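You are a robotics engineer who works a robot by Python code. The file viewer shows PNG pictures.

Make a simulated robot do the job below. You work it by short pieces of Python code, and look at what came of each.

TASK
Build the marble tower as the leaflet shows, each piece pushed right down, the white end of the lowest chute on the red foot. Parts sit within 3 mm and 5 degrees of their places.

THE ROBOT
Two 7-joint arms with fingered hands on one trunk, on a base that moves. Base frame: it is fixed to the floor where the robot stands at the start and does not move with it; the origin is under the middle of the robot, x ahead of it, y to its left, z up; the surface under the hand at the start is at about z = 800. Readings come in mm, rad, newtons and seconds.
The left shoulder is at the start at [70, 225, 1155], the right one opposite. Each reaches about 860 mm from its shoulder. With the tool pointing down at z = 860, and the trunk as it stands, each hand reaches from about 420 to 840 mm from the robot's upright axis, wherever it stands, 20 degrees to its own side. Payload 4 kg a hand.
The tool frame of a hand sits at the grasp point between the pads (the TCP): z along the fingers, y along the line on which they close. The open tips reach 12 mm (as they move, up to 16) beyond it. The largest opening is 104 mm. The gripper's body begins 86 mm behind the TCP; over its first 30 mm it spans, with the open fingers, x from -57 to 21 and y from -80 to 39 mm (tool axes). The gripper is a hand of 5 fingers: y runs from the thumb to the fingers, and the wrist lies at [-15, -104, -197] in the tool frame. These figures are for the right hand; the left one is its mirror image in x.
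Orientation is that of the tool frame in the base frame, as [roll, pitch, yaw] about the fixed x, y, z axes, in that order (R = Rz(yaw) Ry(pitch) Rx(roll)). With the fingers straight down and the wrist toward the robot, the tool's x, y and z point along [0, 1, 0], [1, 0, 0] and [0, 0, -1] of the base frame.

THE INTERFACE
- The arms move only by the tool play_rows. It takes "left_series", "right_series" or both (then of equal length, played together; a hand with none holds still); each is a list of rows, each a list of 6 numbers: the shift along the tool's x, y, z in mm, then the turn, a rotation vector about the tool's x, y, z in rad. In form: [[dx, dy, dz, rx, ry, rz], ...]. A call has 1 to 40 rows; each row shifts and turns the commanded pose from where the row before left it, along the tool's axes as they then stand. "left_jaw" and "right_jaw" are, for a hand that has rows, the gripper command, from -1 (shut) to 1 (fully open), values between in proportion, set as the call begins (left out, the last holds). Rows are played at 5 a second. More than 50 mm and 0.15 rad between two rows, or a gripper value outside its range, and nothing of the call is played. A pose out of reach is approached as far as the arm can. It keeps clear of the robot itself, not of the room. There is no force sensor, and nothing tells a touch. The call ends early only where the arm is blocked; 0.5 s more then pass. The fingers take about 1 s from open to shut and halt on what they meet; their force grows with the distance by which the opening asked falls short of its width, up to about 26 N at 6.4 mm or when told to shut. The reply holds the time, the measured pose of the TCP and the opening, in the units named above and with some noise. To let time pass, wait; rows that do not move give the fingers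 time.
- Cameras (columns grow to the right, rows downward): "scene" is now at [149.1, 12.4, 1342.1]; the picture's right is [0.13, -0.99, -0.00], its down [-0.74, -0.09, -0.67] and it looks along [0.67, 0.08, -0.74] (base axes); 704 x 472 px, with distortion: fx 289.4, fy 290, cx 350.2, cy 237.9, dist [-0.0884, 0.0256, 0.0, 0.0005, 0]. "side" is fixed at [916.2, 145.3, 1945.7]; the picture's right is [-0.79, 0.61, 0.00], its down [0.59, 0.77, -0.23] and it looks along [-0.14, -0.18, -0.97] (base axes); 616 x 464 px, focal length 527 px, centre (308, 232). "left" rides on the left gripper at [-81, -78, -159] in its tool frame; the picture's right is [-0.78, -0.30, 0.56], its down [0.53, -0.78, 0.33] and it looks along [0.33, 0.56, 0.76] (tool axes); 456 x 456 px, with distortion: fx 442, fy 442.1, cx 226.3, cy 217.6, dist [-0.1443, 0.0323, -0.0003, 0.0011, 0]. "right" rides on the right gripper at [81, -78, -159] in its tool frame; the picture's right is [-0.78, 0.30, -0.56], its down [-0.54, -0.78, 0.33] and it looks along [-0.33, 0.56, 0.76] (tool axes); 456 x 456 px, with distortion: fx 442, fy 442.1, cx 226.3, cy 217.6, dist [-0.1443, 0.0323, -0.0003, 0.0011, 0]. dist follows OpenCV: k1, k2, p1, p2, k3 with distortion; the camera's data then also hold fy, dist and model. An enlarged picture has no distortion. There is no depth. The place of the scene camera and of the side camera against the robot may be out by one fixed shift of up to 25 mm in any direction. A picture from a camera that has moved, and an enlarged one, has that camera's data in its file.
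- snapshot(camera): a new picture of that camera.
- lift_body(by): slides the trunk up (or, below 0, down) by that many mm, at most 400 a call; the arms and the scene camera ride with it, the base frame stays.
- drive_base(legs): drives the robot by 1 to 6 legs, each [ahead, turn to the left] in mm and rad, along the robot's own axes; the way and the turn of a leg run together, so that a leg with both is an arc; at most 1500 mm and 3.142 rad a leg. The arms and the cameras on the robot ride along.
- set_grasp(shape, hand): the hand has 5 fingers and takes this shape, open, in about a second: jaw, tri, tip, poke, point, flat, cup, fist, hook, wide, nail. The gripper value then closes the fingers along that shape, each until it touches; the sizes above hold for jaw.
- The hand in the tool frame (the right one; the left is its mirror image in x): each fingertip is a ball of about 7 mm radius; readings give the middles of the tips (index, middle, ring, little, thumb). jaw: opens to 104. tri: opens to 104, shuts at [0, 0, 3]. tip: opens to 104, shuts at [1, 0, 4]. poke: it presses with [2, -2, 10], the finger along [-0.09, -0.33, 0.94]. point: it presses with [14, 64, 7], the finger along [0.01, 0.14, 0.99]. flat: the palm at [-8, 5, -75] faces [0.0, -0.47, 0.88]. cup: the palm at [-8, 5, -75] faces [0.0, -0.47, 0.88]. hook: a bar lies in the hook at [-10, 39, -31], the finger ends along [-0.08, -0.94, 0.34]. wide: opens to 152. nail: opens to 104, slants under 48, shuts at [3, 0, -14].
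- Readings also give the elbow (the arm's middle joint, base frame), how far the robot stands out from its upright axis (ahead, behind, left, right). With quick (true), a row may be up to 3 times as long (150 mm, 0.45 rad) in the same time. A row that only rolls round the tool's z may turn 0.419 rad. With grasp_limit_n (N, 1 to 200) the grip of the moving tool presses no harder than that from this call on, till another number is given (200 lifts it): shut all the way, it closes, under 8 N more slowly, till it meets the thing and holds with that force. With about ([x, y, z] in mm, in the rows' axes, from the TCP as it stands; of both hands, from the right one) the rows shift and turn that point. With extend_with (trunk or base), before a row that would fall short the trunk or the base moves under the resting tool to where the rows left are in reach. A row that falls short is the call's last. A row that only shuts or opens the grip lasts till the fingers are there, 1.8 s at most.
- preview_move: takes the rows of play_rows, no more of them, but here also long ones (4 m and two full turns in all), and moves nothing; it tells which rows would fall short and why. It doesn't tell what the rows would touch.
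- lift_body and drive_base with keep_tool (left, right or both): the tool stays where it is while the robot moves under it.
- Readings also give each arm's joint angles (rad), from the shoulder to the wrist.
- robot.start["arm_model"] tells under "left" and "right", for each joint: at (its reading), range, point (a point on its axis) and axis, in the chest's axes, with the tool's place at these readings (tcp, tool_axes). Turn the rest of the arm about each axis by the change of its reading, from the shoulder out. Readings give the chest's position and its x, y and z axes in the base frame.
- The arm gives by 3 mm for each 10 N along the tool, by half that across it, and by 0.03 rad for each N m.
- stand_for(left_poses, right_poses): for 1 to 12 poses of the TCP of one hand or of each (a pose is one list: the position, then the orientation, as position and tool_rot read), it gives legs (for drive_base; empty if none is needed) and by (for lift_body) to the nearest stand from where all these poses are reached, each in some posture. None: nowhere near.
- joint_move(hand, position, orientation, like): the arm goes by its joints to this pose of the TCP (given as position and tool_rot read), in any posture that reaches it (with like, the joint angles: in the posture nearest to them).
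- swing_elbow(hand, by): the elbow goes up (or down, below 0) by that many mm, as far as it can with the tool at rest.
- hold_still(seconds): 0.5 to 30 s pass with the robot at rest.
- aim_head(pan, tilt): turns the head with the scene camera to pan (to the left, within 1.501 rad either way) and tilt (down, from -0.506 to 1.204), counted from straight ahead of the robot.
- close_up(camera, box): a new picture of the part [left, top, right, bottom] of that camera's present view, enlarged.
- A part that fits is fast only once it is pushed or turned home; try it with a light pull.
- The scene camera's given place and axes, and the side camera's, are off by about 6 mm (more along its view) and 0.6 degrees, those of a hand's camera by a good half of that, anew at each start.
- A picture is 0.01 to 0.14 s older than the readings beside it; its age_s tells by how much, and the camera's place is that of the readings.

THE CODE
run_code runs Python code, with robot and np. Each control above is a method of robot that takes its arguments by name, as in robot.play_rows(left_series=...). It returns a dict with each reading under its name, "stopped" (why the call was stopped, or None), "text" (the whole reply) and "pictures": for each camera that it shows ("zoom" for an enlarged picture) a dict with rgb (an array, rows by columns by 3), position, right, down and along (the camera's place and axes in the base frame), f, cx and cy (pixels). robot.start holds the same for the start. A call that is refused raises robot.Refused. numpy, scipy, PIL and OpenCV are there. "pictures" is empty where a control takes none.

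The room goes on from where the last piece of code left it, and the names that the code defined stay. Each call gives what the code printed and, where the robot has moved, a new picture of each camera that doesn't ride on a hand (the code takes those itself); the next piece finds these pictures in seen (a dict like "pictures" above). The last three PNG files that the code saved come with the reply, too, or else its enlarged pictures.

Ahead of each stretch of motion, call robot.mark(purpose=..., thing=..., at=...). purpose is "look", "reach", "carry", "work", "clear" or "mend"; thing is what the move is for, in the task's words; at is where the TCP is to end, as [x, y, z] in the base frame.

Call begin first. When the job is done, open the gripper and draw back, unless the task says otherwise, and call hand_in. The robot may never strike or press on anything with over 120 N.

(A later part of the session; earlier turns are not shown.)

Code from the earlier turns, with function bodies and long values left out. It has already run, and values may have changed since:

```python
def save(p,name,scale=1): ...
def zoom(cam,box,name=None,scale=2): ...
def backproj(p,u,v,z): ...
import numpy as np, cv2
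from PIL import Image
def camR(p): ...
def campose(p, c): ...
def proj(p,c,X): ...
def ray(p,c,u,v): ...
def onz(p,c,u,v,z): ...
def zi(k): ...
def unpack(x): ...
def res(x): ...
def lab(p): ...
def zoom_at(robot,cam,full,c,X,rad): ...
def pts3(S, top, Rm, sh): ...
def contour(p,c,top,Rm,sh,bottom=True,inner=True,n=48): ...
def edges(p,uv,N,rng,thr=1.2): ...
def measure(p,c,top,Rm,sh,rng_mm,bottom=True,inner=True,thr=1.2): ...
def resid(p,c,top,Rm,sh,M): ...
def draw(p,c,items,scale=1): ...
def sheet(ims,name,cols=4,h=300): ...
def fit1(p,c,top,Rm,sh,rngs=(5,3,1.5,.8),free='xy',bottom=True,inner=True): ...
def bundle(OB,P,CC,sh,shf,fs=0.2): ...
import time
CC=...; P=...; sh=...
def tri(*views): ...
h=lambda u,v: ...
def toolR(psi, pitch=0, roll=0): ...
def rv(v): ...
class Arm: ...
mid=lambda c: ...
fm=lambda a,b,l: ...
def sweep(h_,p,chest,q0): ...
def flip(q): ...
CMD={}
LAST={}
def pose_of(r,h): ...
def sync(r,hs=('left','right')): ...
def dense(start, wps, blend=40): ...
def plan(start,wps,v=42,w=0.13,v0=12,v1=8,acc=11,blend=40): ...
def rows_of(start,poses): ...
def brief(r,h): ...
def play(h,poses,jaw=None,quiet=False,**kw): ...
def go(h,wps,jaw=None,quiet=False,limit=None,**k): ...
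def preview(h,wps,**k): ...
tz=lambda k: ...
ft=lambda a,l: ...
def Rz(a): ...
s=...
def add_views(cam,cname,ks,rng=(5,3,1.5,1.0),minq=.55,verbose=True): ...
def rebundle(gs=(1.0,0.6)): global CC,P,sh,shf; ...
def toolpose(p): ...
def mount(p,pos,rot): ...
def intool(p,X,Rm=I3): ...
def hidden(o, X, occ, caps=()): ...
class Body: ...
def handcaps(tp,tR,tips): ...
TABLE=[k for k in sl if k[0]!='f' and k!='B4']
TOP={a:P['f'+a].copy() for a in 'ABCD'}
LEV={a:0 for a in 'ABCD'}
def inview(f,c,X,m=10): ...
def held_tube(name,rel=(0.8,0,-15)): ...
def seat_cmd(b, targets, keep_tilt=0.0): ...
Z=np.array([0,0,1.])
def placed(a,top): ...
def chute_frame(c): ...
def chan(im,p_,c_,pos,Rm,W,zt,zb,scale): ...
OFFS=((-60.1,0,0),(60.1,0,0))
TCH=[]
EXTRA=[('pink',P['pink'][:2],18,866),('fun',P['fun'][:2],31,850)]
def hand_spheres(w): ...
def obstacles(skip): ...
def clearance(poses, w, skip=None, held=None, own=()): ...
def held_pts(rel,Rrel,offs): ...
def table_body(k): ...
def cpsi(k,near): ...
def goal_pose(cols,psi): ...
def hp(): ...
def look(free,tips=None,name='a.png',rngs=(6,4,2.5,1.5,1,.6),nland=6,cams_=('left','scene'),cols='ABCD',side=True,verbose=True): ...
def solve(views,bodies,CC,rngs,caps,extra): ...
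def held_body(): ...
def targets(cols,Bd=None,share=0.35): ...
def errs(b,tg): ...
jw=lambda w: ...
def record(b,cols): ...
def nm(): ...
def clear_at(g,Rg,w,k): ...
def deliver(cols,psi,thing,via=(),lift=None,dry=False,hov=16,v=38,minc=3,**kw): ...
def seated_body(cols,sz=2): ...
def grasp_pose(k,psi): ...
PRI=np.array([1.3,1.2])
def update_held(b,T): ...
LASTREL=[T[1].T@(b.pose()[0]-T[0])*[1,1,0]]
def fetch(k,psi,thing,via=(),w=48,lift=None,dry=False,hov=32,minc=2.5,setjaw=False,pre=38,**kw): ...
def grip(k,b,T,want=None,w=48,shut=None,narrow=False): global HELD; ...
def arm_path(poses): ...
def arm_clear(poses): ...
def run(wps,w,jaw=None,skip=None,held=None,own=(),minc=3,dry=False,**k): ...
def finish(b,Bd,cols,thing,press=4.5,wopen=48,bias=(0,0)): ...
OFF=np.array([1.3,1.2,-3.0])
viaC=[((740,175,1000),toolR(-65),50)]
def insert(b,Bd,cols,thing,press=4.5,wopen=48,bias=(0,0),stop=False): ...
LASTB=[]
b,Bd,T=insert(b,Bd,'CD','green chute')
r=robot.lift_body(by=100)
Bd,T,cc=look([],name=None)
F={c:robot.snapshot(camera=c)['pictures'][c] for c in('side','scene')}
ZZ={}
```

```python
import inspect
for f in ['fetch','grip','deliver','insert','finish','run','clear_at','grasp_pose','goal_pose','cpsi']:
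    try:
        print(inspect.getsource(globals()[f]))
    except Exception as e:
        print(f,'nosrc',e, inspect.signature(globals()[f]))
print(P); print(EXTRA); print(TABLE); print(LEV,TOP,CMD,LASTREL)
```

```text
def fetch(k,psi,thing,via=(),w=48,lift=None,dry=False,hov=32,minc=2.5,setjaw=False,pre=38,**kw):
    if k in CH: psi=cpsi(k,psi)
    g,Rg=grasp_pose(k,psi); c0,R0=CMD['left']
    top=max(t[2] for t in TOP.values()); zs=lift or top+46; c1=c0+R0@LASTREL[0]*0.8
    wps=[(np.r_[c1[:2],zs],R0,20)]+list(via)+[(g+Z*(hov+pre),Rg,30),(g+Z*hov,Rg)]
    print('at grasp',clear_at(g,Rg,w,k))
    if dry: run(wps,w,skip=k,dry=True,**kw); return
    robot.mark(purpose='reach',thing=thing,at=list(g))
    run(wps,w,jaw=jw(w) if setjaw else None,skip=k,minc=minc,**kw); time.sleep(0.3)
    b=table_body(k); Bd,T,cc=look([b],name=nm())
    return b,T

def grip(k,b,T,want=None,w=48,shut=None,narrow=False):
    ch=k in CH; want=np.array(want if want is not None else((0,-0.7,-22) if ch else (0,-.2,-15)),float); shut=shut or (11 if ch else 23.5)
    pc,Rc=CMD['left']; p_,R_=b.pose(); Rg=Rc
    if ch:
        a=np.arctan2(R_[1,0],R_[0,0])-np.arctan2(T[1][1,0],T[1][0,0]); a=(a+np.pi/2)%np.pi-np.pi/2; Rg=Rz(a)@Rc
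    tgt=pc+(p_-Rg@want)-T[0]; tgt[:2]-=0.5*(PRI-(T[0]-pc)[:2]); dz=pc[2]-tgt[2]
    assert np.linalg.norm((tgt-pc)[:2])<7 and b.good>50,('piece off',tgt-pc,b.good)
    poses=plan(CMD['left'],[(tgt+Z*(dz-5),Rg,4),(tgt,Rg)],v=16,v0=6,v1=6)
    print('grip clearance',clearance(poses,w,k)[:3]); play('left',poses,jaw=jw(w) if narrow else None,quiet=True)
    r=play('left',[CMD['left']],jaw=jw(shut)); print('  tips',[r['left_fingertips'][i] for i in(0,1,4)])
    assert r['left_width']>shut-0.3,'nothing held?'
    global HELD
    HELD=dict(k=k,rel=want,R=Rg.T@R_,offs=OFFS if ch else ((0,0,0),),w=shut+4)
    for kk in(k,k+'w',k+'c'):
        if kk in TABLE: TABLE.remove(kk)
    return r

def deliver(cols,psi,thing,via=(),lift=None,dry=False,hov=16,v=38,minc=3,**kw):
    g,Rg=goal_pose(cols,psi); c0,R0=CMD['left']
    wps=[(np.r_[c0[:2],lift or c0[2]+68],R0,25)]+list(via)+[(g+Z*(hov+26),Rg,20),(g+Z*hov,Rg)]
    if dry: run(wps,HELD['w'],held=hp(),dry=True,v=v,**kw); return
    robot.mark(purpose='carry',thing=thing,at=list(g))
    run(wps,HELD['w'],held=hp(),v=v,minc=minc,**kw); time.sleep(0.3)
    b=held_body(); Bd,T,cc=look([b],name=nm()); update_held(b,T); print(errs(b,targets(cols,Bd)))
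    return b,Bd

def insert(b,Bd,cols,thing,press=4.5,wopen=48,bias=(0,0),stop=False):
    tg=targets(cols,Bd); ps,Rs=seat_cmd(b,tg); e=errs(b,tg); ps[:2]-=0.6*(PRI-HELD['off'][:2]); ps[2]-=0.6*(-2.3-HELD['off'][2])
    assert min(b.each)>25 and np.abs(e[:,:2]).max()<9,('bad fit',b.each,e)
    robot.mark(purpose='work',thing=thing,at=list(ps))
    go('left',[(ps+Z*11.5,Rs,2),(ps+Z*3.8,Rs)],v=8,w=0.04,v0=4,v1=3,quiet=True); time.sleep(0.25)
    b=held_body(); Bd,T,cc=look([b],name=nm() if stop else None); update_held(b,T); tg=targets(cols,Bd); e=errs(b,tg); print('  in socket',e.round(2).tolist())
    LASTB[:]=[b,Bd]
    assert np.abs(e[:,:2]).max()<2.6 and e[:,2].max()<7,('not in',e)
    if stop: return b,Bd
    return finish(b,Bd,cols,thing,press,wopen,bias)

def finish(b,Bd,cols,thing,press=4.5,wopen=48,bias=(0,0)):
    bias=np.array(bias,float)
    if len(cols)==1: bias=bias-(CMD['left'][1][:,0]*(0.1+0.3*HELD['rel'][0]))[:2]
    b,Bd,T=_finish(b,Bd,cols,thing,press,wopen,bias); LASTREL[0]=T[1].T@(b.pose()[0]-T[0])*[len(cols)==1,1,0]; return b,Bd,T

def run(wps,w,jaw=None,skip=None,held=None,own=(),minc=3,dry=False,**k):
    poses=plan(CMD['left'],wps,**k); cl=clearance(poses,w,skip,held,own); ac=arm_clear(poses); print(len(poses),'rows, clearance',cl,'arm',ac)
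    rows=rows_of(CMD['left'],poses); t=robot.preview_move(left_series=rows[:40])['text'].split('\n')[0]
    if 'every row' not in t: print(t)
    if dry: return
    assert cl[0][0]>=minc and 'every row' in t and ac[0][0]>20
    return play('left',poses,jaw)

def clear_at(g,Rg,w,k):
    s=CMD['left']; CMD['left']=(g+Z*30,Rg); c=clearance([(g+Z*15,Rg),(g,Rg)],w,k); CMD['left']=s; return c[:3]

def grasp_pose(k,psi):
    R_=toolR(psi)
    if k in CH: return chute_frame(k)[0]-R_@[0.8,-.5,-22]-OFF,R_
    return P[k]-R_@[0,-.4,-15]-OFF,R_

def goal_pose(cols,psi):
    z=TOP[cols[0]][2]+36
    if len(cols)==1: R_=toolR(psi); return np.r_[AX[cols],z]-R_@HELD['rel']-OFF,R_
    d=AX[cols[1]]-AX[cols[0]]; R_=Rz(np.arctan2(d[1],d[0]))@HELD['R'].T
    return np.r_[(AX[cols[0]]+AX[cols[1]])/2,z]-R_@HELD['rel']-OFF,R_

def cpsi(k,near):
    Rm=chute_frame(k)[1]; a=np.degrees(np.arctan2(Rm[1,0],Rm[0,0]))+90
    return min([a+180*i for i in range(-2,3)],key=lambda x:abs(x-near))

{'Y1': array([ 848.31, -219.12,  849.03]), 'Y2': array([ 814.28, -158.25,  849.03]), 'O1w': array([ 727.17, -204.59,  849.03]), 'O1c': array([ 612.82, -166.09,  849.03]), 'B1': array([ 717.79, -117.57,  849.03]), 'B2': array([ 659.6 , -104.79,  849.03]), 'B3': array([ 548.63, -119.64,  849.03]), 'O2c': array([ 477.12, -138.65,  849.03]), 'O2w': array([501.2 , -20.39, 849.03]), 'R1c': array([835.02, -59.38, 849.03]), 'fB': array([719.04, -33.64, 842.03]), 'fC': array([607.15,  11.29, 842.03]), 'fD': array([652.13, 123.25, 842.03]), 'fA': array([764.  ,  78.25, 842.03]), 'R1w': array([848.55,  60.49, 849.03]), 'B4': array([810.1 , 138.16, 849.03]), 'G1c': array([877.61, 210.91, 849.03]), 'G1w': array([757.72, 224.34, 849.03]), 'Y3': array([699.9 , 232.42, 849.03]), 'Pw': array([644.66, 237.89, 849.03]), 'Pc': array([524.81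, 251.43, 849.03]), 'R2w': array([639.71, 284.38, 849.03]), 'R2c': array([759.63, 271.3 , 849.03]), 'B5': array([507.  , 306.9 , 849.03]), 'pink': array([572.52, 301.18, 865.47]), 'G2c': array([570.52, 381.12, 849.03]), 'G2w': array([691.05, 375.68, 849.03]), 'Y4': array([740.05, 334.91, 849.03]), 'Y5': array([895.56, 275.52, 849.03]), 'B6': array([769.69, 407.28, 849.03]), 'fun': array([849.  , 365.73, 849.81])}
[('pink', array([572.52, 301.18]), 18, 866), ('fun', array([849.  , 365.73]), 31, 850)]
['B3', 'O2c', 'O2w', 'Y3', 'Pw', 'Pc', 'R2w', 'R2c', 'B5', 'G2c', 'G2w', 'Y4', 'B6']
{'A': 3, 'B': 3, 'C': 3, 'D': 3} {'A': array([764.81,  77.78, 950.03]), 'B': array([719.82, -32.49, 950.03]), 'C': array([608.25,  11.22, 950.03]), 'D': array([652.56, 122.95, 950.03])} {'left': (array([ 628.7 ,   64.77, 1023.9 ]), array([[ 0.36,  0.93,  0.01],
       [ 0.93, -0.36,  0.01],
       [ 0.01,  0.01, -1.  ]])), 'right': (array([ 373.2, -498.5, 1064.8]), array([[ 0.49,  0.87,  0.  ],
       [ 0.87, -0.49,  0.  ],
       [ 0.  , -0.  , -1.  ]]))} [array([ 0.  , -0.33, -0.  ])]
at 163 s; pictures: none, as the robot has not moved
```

```python
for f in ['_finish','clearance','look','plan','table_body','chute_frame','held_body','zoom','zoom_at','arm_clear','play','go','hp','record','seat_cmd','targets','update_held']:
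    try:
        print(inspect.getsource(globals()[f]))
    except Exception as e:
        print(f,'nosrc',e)
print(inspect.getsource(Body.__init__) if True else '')
from PIL import Image
s=robot.snapshot(camera='side')['pictures']['side']; Image.fromarray(s['rgb']).resize((1232,928),Image.LANCZOS).save(nm() if nm().endswith('.png') else 'sideA.png')
s=robot.snapshot(camera='scene')['pictures']['scene']; Image.fromarray(s['rgb']).resize((1408,944),Image.LANCZOS).save('sceneA1.png')
```

```text
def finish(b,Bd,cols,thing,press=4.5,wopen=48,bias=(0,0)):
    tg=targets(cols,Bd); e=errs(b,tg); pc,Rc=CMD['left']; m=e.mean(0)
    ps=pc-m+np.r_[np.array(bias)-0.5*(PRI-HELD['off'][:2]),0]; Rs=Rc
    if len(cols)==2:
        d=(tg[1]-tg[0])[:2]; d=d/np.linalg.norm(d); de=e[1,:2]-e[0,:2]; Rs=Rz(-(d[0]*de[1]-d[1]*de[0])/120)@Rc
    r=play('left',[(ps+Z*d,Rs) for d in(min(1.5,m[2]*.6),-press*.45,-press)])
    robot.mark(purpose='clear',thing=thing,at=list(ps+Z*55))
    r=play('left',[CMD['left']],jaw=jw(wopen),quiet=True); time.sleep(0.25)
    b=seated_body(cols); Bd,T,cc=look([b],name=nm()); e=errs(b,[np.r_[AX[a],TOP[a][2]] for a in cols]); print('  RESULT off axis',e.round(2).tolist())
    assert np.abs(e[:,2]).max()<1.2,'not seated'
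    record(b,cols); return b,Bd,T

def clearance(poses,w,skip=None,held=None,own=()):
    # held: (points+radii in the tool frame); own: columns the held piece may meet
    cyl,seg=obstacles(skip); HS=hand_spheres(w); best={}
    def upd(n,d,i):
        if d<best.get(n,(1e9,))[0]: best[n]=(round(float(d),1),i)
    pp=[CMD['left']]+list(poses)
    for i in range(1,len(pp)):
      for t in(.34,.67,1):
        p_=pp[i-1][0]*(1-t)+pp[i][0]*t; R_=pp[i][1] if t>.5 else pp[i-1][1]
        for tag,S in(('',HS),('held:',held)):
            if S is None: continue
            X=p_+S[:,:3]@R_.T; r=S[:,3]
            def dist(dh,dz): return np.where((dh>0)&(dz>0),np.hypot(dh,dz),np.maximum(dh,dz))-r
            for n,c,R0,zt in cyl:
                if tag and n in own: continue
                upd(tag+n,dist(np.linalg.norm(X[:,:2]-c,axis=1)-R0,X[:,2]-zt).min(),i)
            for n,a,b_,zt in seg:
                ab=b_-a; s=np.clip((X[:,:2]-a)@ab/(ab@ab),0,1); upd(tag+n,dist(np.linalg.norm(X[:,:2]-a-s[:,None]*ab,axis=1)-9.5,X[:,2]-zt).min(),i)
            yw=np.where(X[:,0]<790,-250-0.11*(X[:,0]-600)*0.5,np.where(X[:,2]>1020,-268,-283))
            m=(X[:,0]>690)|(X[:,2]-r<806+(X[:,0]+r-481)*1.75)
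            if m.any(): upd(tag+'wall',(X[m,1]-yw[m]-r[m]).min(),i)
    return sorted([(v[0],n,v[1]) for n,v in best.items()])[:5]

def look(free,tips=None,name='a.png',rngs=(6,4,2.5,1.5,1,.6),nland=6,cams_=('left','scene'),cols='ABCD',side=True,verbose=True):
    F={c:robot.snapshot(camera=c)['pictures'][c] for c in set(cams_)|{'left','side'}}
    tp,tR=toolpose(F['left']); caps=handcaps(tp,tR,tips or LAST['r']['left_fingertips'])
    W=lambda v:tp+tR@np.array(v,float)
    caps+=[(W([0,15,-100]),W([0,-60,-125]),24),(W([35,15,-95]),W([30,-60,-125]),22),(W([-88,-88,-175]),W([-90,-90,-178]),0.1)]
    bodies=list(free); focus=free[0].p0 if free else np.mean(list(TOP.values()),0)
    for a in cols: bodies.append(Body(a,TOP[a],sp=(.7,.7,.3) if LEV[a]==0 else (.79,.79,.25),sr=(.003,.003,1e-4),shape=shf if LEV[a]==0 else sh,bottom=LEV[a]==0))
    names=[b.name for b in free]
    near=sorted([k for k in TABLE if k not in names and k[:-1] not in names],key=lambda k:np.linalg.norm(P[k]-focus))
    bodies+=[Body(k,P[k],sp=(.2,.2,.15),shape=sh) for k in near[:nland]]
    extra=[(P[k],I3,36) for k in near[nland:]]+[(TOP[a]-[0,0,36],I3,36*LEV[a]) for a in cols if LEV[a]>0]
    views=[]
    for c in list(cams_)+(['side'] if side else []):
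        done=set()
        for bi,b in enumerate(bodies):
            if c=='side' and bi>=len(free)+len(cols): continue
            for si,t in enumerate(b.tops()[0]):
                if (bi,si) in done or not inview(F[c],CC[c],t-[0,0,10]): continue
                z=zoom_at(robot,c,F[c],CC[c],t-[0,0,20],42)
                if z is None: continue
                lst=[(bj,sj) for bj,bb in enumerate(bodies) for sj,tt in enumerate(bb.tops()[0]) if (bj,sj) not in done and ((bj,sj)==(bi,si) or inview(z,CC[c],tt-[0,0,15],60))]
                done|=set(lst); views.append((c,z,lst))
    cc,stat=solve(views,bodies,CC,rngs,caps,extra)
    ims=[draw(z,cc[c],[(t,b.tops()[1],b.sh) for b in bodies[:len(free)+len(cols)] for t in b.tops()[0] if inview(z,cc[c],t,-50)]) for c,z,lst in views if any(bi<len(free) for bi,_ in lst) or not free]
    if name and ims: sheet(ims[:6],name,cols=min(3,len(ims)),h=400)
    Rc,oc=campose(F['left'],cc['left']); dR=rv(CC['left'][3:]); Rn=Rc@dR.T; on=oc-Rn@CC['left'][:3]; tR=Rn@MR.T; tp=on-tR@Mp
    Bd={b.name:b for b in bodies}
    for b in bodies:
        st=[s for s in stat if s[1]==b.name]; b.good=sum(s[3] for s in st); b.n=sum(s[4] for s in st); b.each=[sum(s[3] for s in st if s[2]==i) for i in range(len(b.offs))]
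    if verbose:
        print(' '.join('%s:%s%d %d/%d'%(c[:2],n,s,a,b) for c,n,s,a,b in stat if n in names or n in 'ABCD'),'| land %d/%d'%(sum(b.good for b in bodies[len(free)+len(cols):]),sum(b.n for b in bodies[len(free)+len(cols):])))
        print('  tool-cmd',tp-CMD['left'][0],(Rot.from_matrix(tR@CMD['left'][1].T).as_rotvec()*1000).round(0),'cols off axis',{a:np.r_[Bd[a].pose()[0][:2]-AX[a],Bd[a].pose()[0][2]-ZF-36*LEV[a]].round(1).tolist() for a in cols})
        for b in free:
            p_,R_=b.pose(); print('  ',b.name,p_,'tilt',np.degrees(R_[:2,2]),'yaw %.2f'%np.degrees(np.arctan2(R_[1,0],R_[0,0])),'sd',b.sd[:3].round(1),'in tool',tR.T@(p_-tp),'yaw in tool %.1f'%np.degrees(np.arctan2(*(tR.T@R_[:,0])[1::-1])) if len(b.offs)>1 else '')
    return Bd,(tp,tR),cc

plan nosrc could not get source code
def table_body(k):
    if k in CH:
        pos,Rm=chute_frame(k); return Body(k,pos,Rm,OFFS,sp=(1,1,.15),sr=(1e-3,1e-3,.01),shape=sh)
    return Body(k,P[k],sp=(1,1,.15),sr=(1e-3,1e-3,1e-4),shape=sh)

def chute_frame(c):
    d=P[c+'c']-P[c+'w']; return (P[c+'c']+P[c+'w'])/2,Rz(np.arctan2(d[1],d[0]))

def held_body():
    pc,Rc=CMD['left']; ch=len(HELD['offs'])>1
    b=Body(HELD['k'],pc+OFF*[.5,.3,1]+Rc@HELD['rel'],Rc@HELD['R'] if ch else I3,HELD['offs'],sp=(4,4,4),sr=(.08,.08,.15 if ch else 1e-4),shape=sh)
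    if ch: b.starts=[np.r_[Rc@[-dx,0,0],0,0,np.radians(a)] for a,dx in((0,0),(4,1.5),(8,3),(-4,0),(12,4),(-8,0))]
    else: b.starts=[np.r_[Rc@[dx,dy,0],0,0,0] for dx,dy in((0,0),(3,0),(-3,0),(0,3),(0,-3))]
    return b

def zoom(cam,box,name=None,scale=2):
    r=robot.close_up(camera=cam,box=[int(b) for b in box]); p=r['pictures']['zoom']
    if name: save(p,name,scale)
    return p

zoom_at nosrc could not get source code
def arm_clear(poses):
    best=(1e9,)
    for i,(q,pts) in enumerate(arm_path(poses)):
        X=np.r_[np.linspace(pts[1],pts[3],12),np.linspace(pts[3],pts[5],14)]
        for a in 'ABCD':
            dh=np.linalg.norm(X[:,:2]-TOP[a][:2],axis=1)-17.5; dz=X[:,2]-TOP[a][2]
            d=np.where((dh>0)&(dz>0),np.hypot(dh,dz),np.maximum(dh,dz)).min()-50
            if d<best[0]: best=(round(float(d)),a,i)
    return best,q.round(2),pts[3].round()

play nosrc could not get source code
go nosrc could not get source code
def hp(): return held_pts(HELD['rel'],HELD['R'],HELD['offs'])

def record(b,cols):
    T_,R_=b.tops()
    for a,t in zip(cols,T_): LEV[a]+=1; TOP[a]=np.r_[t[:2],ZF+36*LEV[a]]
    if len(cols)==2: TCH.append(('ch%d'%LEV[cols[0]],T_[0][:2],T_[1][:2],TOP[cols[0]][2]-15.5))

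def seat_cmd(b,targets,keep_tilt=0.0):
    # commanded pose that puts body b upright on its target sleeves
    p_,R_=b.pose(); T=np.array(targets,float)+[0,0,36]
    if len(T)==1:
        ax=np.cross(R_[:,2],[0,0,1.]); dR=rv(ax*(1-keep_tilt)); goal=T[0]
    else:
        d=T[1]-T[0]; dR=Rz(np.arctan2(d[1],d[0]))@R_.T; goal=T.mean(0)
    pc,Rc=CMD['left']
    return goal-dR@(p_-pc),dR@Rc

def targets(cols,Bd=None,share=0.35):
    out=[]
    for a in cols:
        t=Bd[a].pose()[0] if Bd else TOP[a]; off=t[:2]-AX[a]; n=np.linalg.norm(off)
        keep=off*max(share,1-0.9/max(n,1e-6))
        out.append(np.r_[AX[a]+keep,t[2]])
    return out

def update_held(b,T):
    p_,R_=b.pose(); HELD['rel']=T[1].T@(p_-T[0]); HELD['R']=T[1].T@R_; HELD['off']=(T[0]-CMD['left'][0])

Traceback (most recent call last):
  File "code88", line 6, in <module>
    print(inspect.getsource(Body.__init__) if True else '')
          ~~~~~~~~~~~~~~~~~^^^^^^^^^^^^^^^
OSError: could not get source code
at 163 s; pictures: none, as the robot has not moved
```

```python
from PIL import Image
s=robot.snapshot(camera='side')['pictures']['side']; Image.fromarray(s['rgb']).resize((1232,928),Image.LANCZOS).save('sideA1.png')
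s=robot.snapshot(camera='scene')['pictures']['scene']; Image.fromarray(s['rgb']).resize((1408,944),Image.LANCZOS).save('sceneA1.png')
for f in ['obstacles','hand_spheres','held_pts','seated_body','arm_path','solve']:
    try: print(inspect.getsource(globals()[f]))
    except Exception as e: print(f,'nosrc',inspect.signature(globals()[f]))
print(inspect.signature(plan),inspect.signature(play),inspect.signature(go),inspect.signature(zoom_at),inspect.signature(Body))
print(sh, OFFS, OFF, PRI, TCH)
```

```text
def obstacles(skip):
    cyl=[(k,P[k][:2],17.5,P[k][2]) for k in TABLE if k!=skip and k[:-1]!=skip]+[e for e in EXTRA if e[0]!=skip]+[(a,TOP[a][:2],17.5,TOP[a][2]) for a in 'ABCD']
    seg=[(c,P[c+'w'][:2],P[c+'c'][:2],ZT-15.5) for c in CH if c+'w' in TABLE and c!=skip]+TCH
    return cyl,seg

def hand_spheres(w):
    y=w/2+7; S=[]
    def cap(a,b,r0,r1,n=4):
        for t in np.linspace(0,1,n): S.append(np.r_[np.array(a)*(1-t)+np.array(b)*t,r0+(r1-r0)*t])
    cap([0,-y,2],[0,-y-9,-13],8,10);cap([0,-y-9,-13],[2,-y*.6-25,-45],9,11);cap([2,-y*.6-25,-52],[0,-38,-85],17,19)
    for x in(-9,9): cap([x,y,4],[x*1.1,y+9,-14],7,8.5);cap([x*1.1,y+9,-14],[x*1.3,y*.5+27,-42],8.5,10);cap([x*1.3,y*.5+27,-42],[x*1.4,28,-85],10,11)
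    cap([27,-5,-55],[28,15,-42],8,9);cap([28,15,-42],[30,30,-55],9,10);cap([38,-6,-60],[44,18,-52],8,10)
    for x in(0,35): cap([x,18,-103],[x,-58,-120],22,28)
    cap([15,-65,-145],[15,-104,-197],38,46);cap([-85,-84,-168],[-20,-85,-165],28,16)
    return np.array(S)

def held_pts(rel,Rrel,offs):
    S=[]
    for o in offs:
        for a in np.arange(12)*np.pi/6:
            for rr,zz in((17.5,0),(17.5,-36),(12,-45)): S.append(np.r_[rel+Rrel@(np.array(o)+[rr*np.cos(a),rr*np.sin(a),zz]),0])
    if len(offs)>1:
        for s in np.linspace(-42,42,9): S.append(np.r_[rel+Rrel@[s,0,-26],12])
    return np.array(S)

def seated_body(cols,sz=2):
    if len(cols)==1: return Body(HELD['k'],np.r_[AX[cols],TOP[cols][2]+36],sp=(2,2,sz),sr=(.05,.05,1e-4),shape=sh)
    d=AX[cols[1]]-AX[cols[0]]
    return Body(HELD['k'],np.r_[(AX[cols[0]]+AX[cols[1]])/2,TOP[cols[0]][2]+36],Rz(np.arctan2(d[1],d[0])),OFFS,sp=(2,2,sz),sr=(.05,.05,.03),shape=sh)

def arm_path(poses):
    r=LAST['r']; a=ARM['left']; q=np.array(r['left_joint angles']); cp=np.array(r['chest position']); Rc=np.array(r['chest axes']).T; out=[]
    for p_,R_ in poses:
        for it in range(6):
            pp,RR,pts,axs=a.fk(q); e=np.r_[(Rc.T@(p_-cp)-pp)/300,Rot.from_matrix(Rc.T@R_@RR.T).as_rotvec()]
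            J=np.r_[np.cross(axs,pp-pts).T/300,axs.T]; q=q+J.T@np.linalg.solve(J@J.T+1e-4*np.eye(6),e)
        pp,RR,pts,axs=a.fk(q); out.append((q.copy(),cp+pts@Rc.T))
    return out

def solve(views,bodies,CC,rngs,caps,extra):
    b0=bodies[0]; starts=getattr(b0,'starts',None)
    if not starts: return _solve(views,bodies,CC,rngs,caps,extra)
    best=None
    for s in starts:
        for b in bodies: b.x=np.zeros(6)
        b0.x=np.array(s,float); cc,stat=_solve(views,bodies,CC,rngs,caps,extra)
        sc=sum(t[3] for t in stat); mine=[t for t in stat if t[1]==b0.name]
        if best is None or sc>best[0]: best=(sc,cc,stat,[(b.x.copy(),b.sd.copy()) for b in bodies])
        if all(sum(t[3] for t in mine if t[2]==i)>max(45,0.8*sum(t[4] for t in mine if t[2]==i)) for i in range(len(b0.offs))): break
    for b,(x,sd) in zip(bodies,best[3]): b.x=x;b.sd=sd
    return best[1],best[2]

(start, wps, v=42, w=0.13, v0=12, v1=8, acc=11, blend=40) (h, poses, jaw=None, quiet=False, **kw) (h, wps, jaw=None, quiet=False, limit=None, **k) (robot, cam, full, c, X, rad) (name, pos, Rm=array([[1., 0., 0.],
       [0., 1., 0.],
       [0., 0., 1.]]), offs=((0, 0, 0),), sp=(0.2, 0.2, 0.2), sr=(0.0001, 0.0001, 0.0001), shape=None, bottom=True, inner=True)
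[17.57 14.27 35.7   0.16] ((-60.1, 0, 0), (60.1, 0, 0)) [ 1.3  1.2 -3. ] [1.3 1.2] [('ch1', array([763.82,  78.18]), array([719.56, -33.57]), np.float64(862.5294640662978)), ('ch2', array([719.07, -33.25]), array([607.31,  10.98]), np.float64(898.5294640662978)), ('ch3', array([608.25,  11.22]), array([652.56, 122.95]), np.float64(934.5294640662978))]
at 163 s; pictures: sideA1.png, sceneA1.png
```

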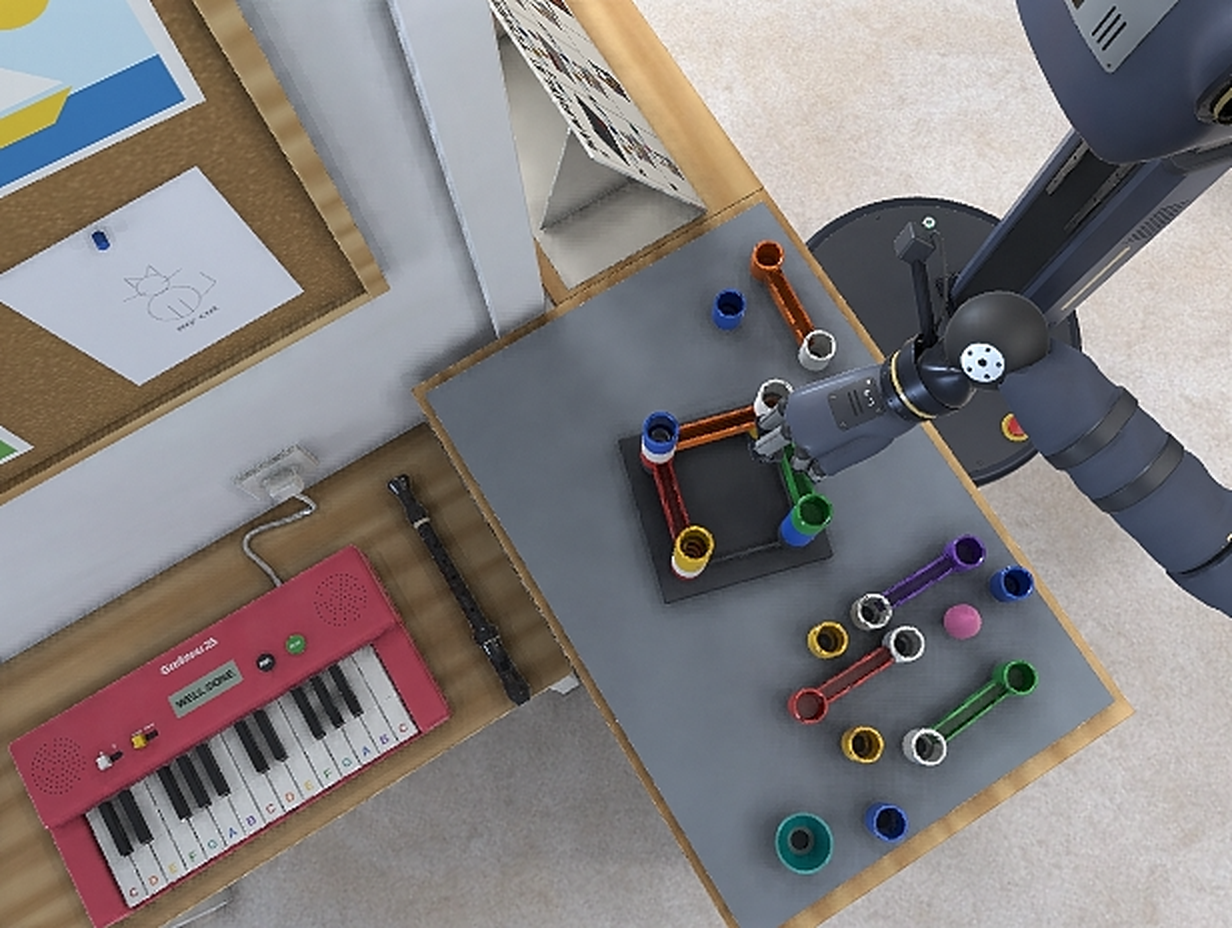

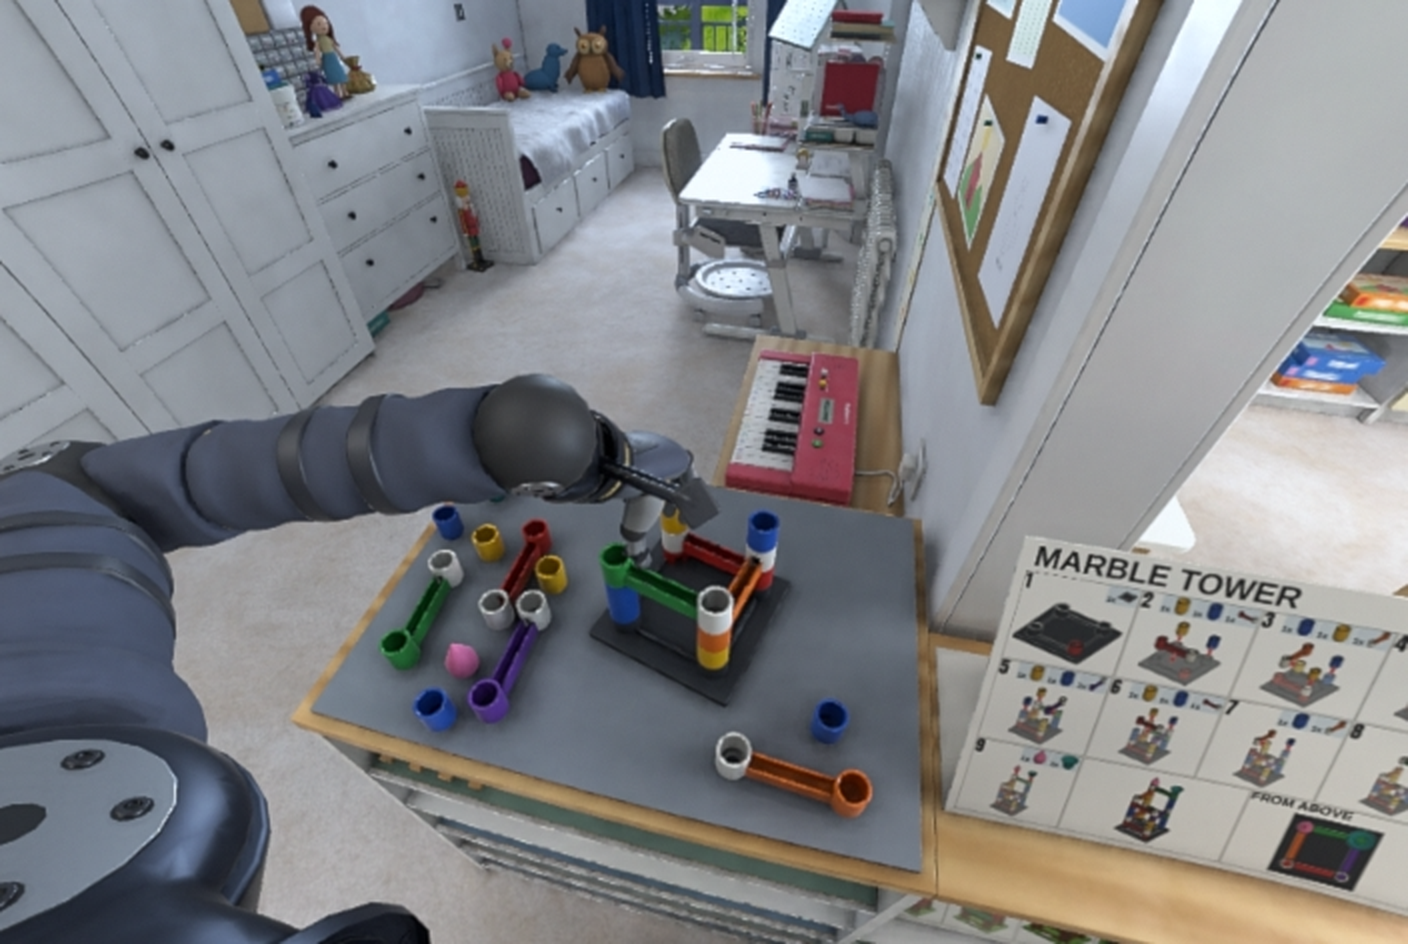

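```python
LASTREL[0]=LASTREL[0]*0
for psi in(-45,-55,-65,-75):
    print(psi,clear_at(*grasp_pose('B3',psi),48,'B3'))
fetch('B3',-60,'blue tube',lift=1024,via=[((570,-75,1010),toolR(-52),40)],dry=True)
print([ (j['range']) for j in robot.start['arm_model']['left']['joints']] if 'joints' in robot.start['arm_model']['left'] else robot.start['arm_model']['left'])
```

```text
-45 [(18.1, 'O2', 2), (34.8, 'O2c', 2), (47.2, 'O2w', 2)]
-55 [(21.7, 'O2', 2), (41.6, 'O2c', 2), (44.4, 'O2w', 2)]
-65 [(26.2, 'O2', 2), (39.1, 'C', 2), (43.4, 'O2w', 2)]
-75 [(31.5, 'O2', 2), (34.3, 'C', 2), (44.3, 'O2w', 2)]
at grasp [(23.8, 'O2', 2), (42.7, 'C', 2), (43.7, 'O2w', 2)]
11 rows, clearance [(40.8, 'O2', 11), (48.0, 'O2c', 11), (52.4, 'C', 11), (53.0, 'O2w', 11), (67.4, 'ch3', 11)] arm ((93, 'C', 10), array([ 0.75,  0.69, -1.28,  2.07,  0.53, -1.09,  0.65]), array([ 506.,  287., 1062.]))
{'at': [1.25664, 0.63251, -0.7957, 2.18323, 0.97389, -2.0101, 1.11143], 'range': [[-1.15192, 2.96706], [-0.40143, 2.56563], [-2.56563, 2.56563], [0.03491, 2.51327], [-2.86234, 2.86234], [-2.00713, 2.00713], [-3.00197, 3.00197]], 'point': [[69.8, 155.1, 0.1], [69.8, 225.1, 0.1], [145.7, 283.6, -24.6], [335.3, 408.6, -71.4], [361.3, 331.2, -11.7], [375.0, 160.2, 110.8], [408.1, 160.2, 66.9]], 'axis': [[0.0, -1.0, 0.0001], [0.3088, 0.0001, 0.9511], [-0.7671, -0.5912, 0.2491], [0.1729, -0.5645, -0.8071], [-0.0645, 0.8112, -0.5811], [-0.7157, -0.4434, -0.5395], [-0.6019, -0.0001, 0.7985]], 'slides': [False, False, False, False, False, False, False], 'tcp': [479.4, 145.2, -86.4], 'tool_axes': [[-0.0001, 1.0, 0.0], [1.0, 0.0001, 0.0002], [0.0002, 0.0, -1.0]]}
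at 163 s; pictures: scene, side
```

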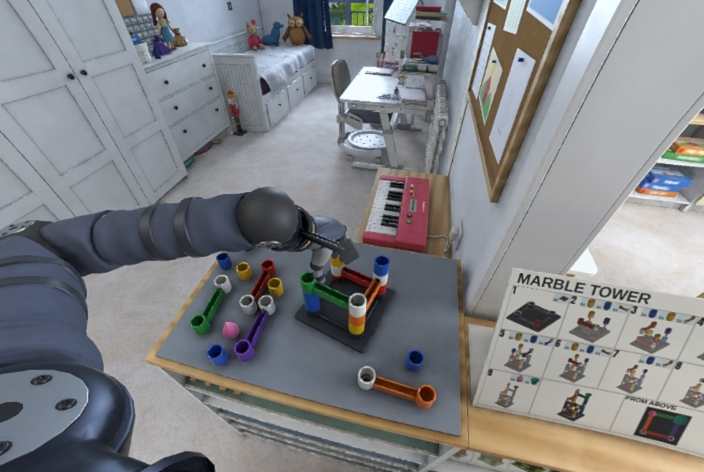

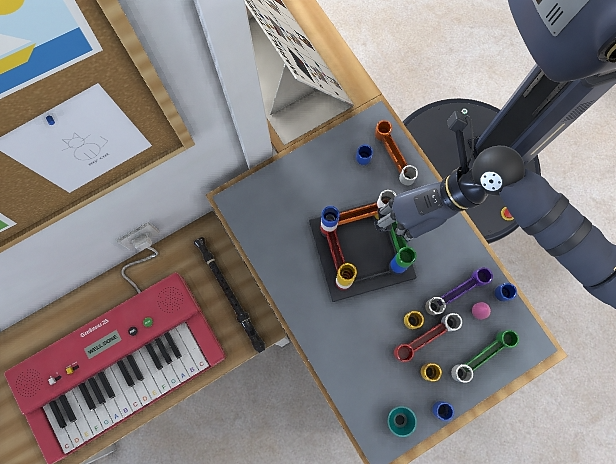

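```python
b,T=fetch('B3',-55,'blue tube',lift=1023.9,via=[((572,-70,1000),toolR(-48),40)])
r=grip('B3',b,T)
deliver('B',-55,'blue tube',lift=960,via=[((600,-105,1015),toolR(-55),40)],dry=True)
```

```text
at grasp [(21.7, 'O2', 2), (41.6, 'O2c', 2), (44.4, 'O2w', 2)]
10 rows, clearance [(39.4, 'O2', 10), (45.5, 'O2c', 10), (53.2, 'C', 3), (53.6, 'O2w', 10), (70.5, 'ch3', 3)] arm ((96, 'C', 9), array([ 0.74,  0.67, -1.28,  2.08,  0.47, -1.14,  0.76]), array([ 505.,  283., 1058.]))
t 165.7 left [ 546.  -117.6  867. ] off [-1.55  3.57 -2.03] mrad [3.2 3.5 1.1] w 48.0 q [ 0.72  0.67 -1.27  2.09  0.46 -1.15  0.75] elb [ 504.  287. 1053.] 
le:B30 87/87 sc:B30 30/31 sc:A0 66/66 sc:B0 66/66 sc:C0 15/15 sc:D0 65/65 si:B30 26/31 si:A0 48/48 si:B0 49/49 si:C0 66/66 si:D0 48/48 | land 430/443
  tool-cmd [-1.87  2.45 -3.33] [3. 4. 0.] cols off axis {'A': [0.9, -0.4, 0.1], 'B': [0.7, 1.2, 0.1], 'C': [0.9, -0.0, 0.1], 'D': [0.5, 0.1, -0.1]}
   B3 [ 548.62 -119.6   849.04] tilt [-0.01  0.  ] yaw 0.00 sd [0.1 0.1 0.1] in tool [ 1.93  2.48 16.64] 
grip clearance [(23.1, 'O2', 3), (42.4, 'O2c', 3), (45.3, 'O2w', 3)]
t 167.7 left [ 549.2 -119.4  837. ] off [ 0.18  2.18 -0.38] mrad [3.2 3.5 1.1] w 26.2 q [ 0.69  0.66 -1.3   2.    0.41 -1.06  0.75] elb [ 498.  283. 1050.] 
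  tips [[-10.6, 21.9, 3.8], [8.5, 19.3, 3.4], [0.8, -20.2, 1.7]]
12 rows, clearance [(10.0, 'held:B', 12), (29.4, 'B', 12), (32.4, 'O2', 1), (39.5, 'held:O2c', 2), (40.3, 'held:O2', 1)] arm ((86, 'C', 0), array([ 1.  ,  0.89, -1.02,  1.82,  1.12, -1.1 ,  0.22]), array([ 529.,  332., 1144.]))
at 168 s; pictures: scene, side, v28.png
```

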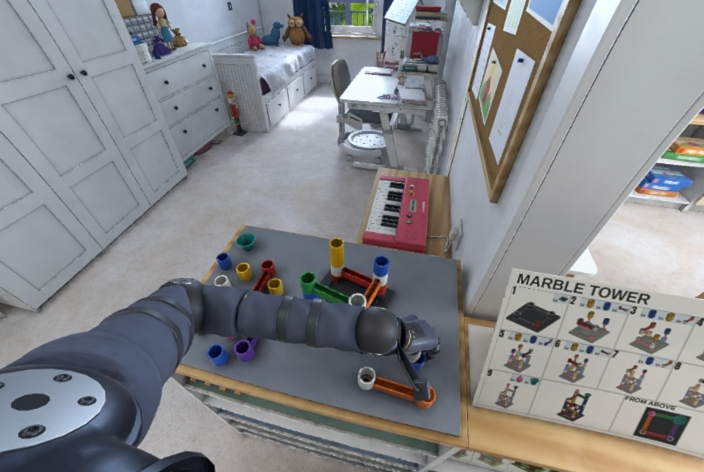

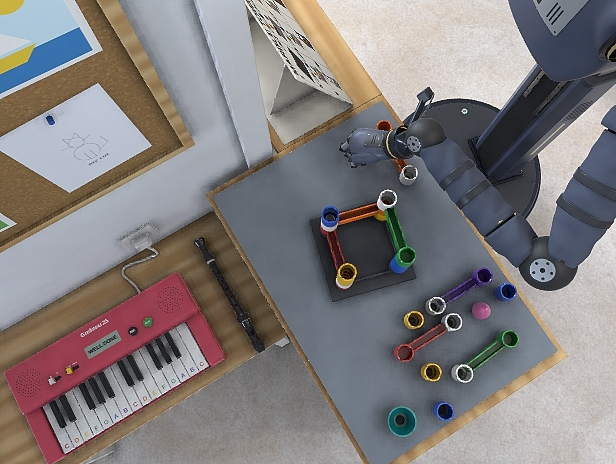

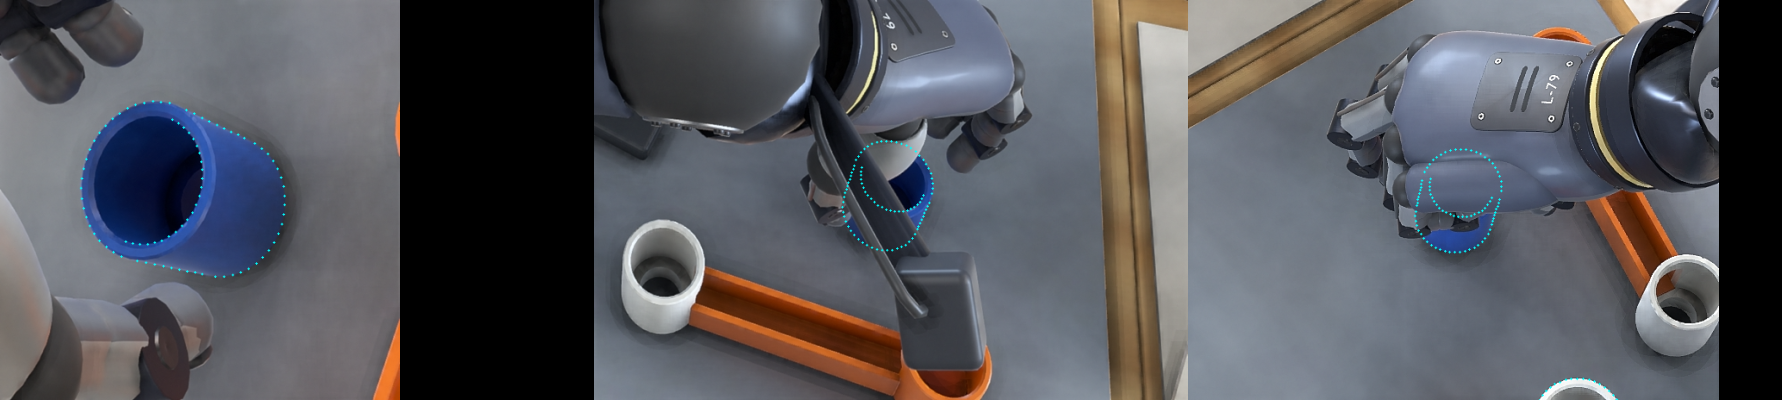

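```python
b,Bd=deliver('B',-55,'blue tube',lift=940,via=[((625,-92,1010),toolR(-55),45)],v=34)
b,Bd,T=insert(b,Bd,'B','blue tube')
```

```text
12 rows, clearance [(10.0, 'held:B', 12), (29.4, 'B', 12), (32.5, 'O2', 1), (39.5, 'held:O2c', 2), (40.3, 'held:O2', 1)] arm ((86, 'C', 0), array([ 1.01,  0.89, -1.04,  1.82,  1.12, -1.09,  0.22]), array([ 530.,  333., 1146.]))
t 170.5 left [718.9 -34.4 989.3] off [ 0.98  0.6  -0.73] mrad [ 1.   3.1 -3.9] w 28.2 q [ 0.99  0.88 -1.02  1.81  1.12 -1.1   0.2 ] elb [ 532.  331. 1144.] 
le:B30 78/78 le:B0 39/39 sc:B30 72/75 sc:A0 66/66 sc:B0 48/48 sc:C0 66/66 sc:D0 65/65 si:A0 48/48 si:D0 48/48 | land 527/561
  tool-cmd [ 1.69  1.09 -1.08] [ 1. -0. -2.] cols off axis {'A': [0.8, -0.4, 0.1], 'B': [0.7, 1.1, -0.0], 'C': [1.0, -0.1, 0.0], 'D': [0.5, 0.1, 0.0]}
   B3 [ 719.27  -36.84 1004.11] tilt [ 0.33 -1.63] yaw 0.00 sd [0.5 0.2 0.5] in tool [ -1.94   2.21 -15.17] 
[[-0.28 -2.57 18.11]]
le:B30 78/79 le:B0 12/12 sc:B30 79/81 sc:A0 65/65 sc:B0 27/28 sc:C0 66/66 sc:D0 65/65 si:A0 47/48 si:D0 48/48 | land 541/576
  tool-cmd [ 2.32  1.53 -1.83] [ 2. -5. -2.] cols off axis {'A': [0.8, -0.4, 0.1], 'B': [1.2, 1.1, 0.1], 'C': [1.0, -0.1, 0.0], 'D': [0.5, 0.1, -0.0]}
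   B3 [719.98 -32.86 989.83] tilt [-0.8  -0.07] yaw -0.00 sd [0.6 0.2 0.6] in tool [ -2.05   2.14 -15.19] 
  in socket [[0.87, 0.32, 3.75]]
t 172.5 left [720.9 -30.3 971.6] off [2.54 1.43 3.44] mrad [-2.8 -6.3 -1.7] w 28.9 q [ 0.96  0.91 -1.04  1.81  1.11 -1.    0.19] elb [ 522.  339. 1139.] 
le:B30 76/82 le:B0 16/16 sc:B30 75/79 sc:A0 65/65 sc:B0 16/16 sc:C0 65/65 sc:D0 65/65 si:A0 48/48 si:C0 1/10 si:D0 48/48 | land 542/573
  tool-cmd [ 2.41  2.13 -1.87] [ 1. -5. -3.] cols off axis {'A': [0.8, -0.4, 0.1], 'B': [0.8, 1.0, -0.0], 'C': [1.0, -0.0, 0.0], 'D': [0.5, 0.1, -0.0]}
   B3 [719.56 -32.72 986.1 ] tilt [-0.71  0.1 ] yaw 0.00 sd [0.6 0.2 0.7] in tool [ -2.91   2.44 -19.72] 
  RESULT off axis [[0.9, 0.86, 0.07]]
at 174 s; pictures: scene, side, v29.png, v30.png
```

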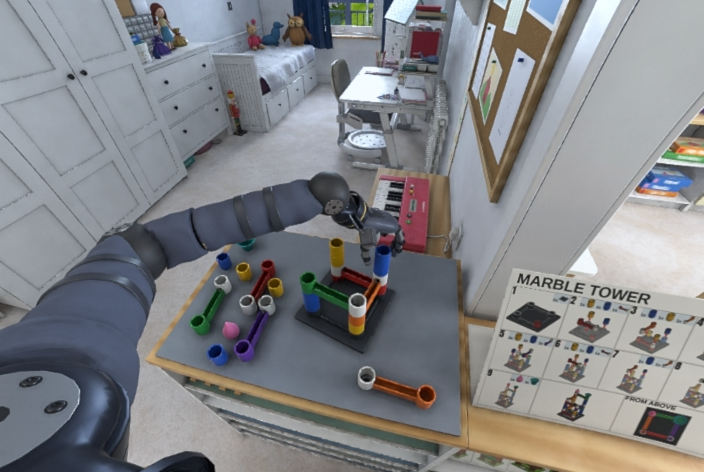

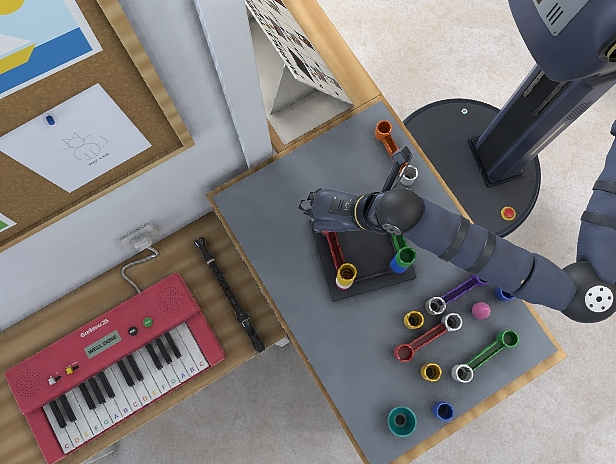

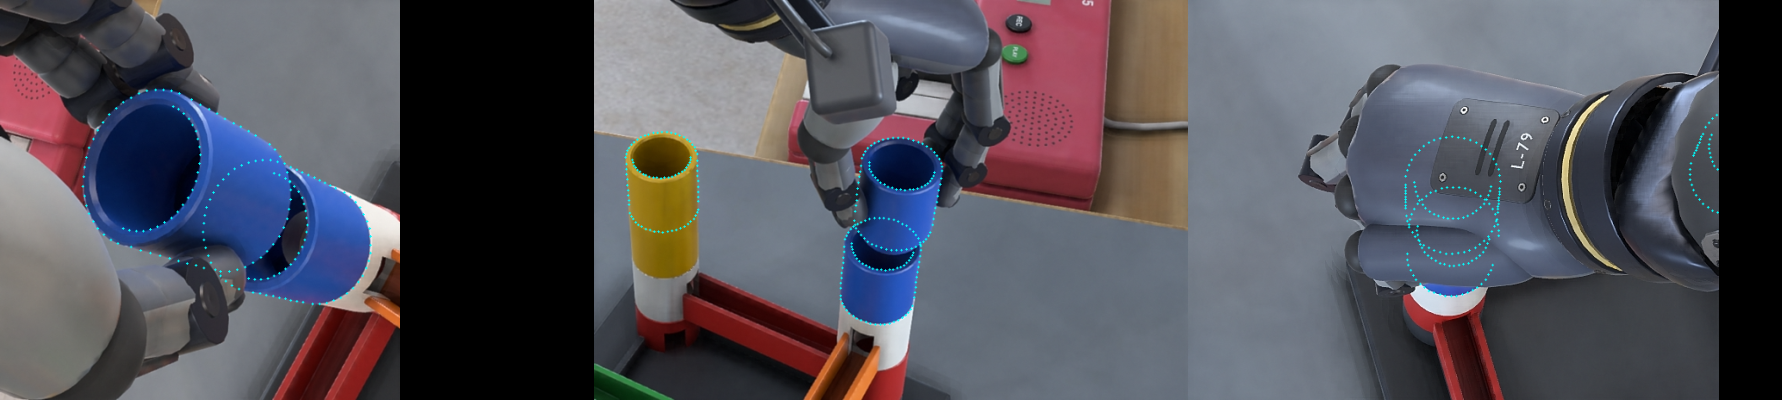

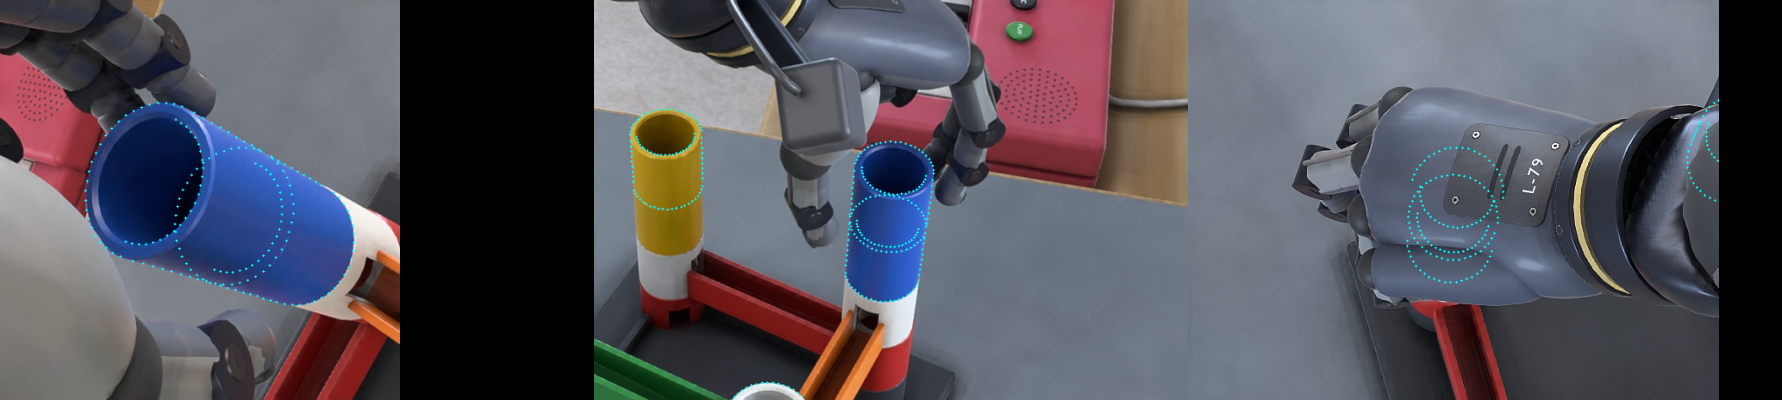

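```python
for psi in range(-80,70,10):
    print(psi,clear_at(*grasp_pose('Y3',psi),44,'Y3'))
F={c:robot.snapshot(camera=c)['pictures'][c] for c in('scene','side')}
ZZ2={}
ims=[]
for k,X in(('pink',np.array([572,302,835.])),('fun',np.array([849,367,835.]))):
    for c in('scene','side'):
        z=zoom_at(robot,c,F[c],CC[c],X,45); ZZ2[k,c]=z; ims.append(z['rgb']); print(k,c,z['rgb'].shape,z['f'])
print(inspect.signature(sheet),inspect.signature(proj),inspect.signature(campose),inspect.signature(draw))
H=600
Image.fromarray(np.hstack([np.array(Image.fromarray(i).resize((int(i.shape[1]*H/i.shape[0]),H),Image.LANCZOS)) for i in ims[:2]])).save('pk1.png')
Image.fromarray(np.hstack([np.array(Image.fromarray(i).resize((int(i.shape[1]*H/i.shape[0]),H),Image.LANCZOS)) for i in ims[2:]])).save('fn1.png')
```

```text
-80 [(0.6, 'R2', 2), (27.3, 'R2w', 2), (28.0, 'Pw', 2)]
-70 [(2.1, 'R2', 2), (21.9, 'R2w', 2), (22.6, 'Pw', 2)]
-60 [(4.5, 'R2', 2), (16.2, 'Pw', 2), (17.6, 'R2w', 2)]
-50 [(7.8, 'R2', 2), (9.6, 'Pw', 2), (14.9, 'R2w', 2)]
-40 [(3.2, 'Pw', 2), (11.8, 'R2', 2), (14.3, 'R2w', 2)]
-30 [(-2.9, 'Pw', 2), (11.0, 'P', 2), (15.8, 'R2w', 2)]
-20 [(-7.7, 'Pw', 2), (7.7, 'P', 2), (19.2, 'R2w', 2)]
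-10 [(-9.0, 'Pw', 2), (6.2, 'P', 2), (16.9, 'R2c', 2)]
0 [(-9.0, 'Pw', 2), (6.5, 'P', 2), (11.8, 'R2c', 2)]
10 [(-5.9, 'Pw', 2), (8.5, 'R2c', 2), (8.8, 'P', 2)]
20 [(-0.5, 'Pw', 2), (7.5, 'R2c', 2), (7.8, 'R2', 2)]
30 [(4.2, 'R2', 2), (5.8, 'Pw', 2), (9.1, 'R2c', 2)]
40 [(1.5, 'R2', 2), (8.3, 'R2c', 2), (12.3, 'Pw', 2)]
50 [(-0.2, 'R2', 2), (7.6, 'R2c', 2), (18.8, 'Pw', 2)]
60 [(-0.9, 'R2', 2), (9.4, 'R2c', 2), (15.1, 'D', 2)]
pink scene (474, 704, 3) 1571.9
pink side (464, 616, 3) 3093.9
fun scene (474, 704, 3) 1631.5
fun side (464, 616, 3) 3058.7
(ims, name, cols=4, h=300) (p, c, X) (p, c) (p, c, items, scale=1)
at 174 s; pictures: pk1.png, fn1.png
```

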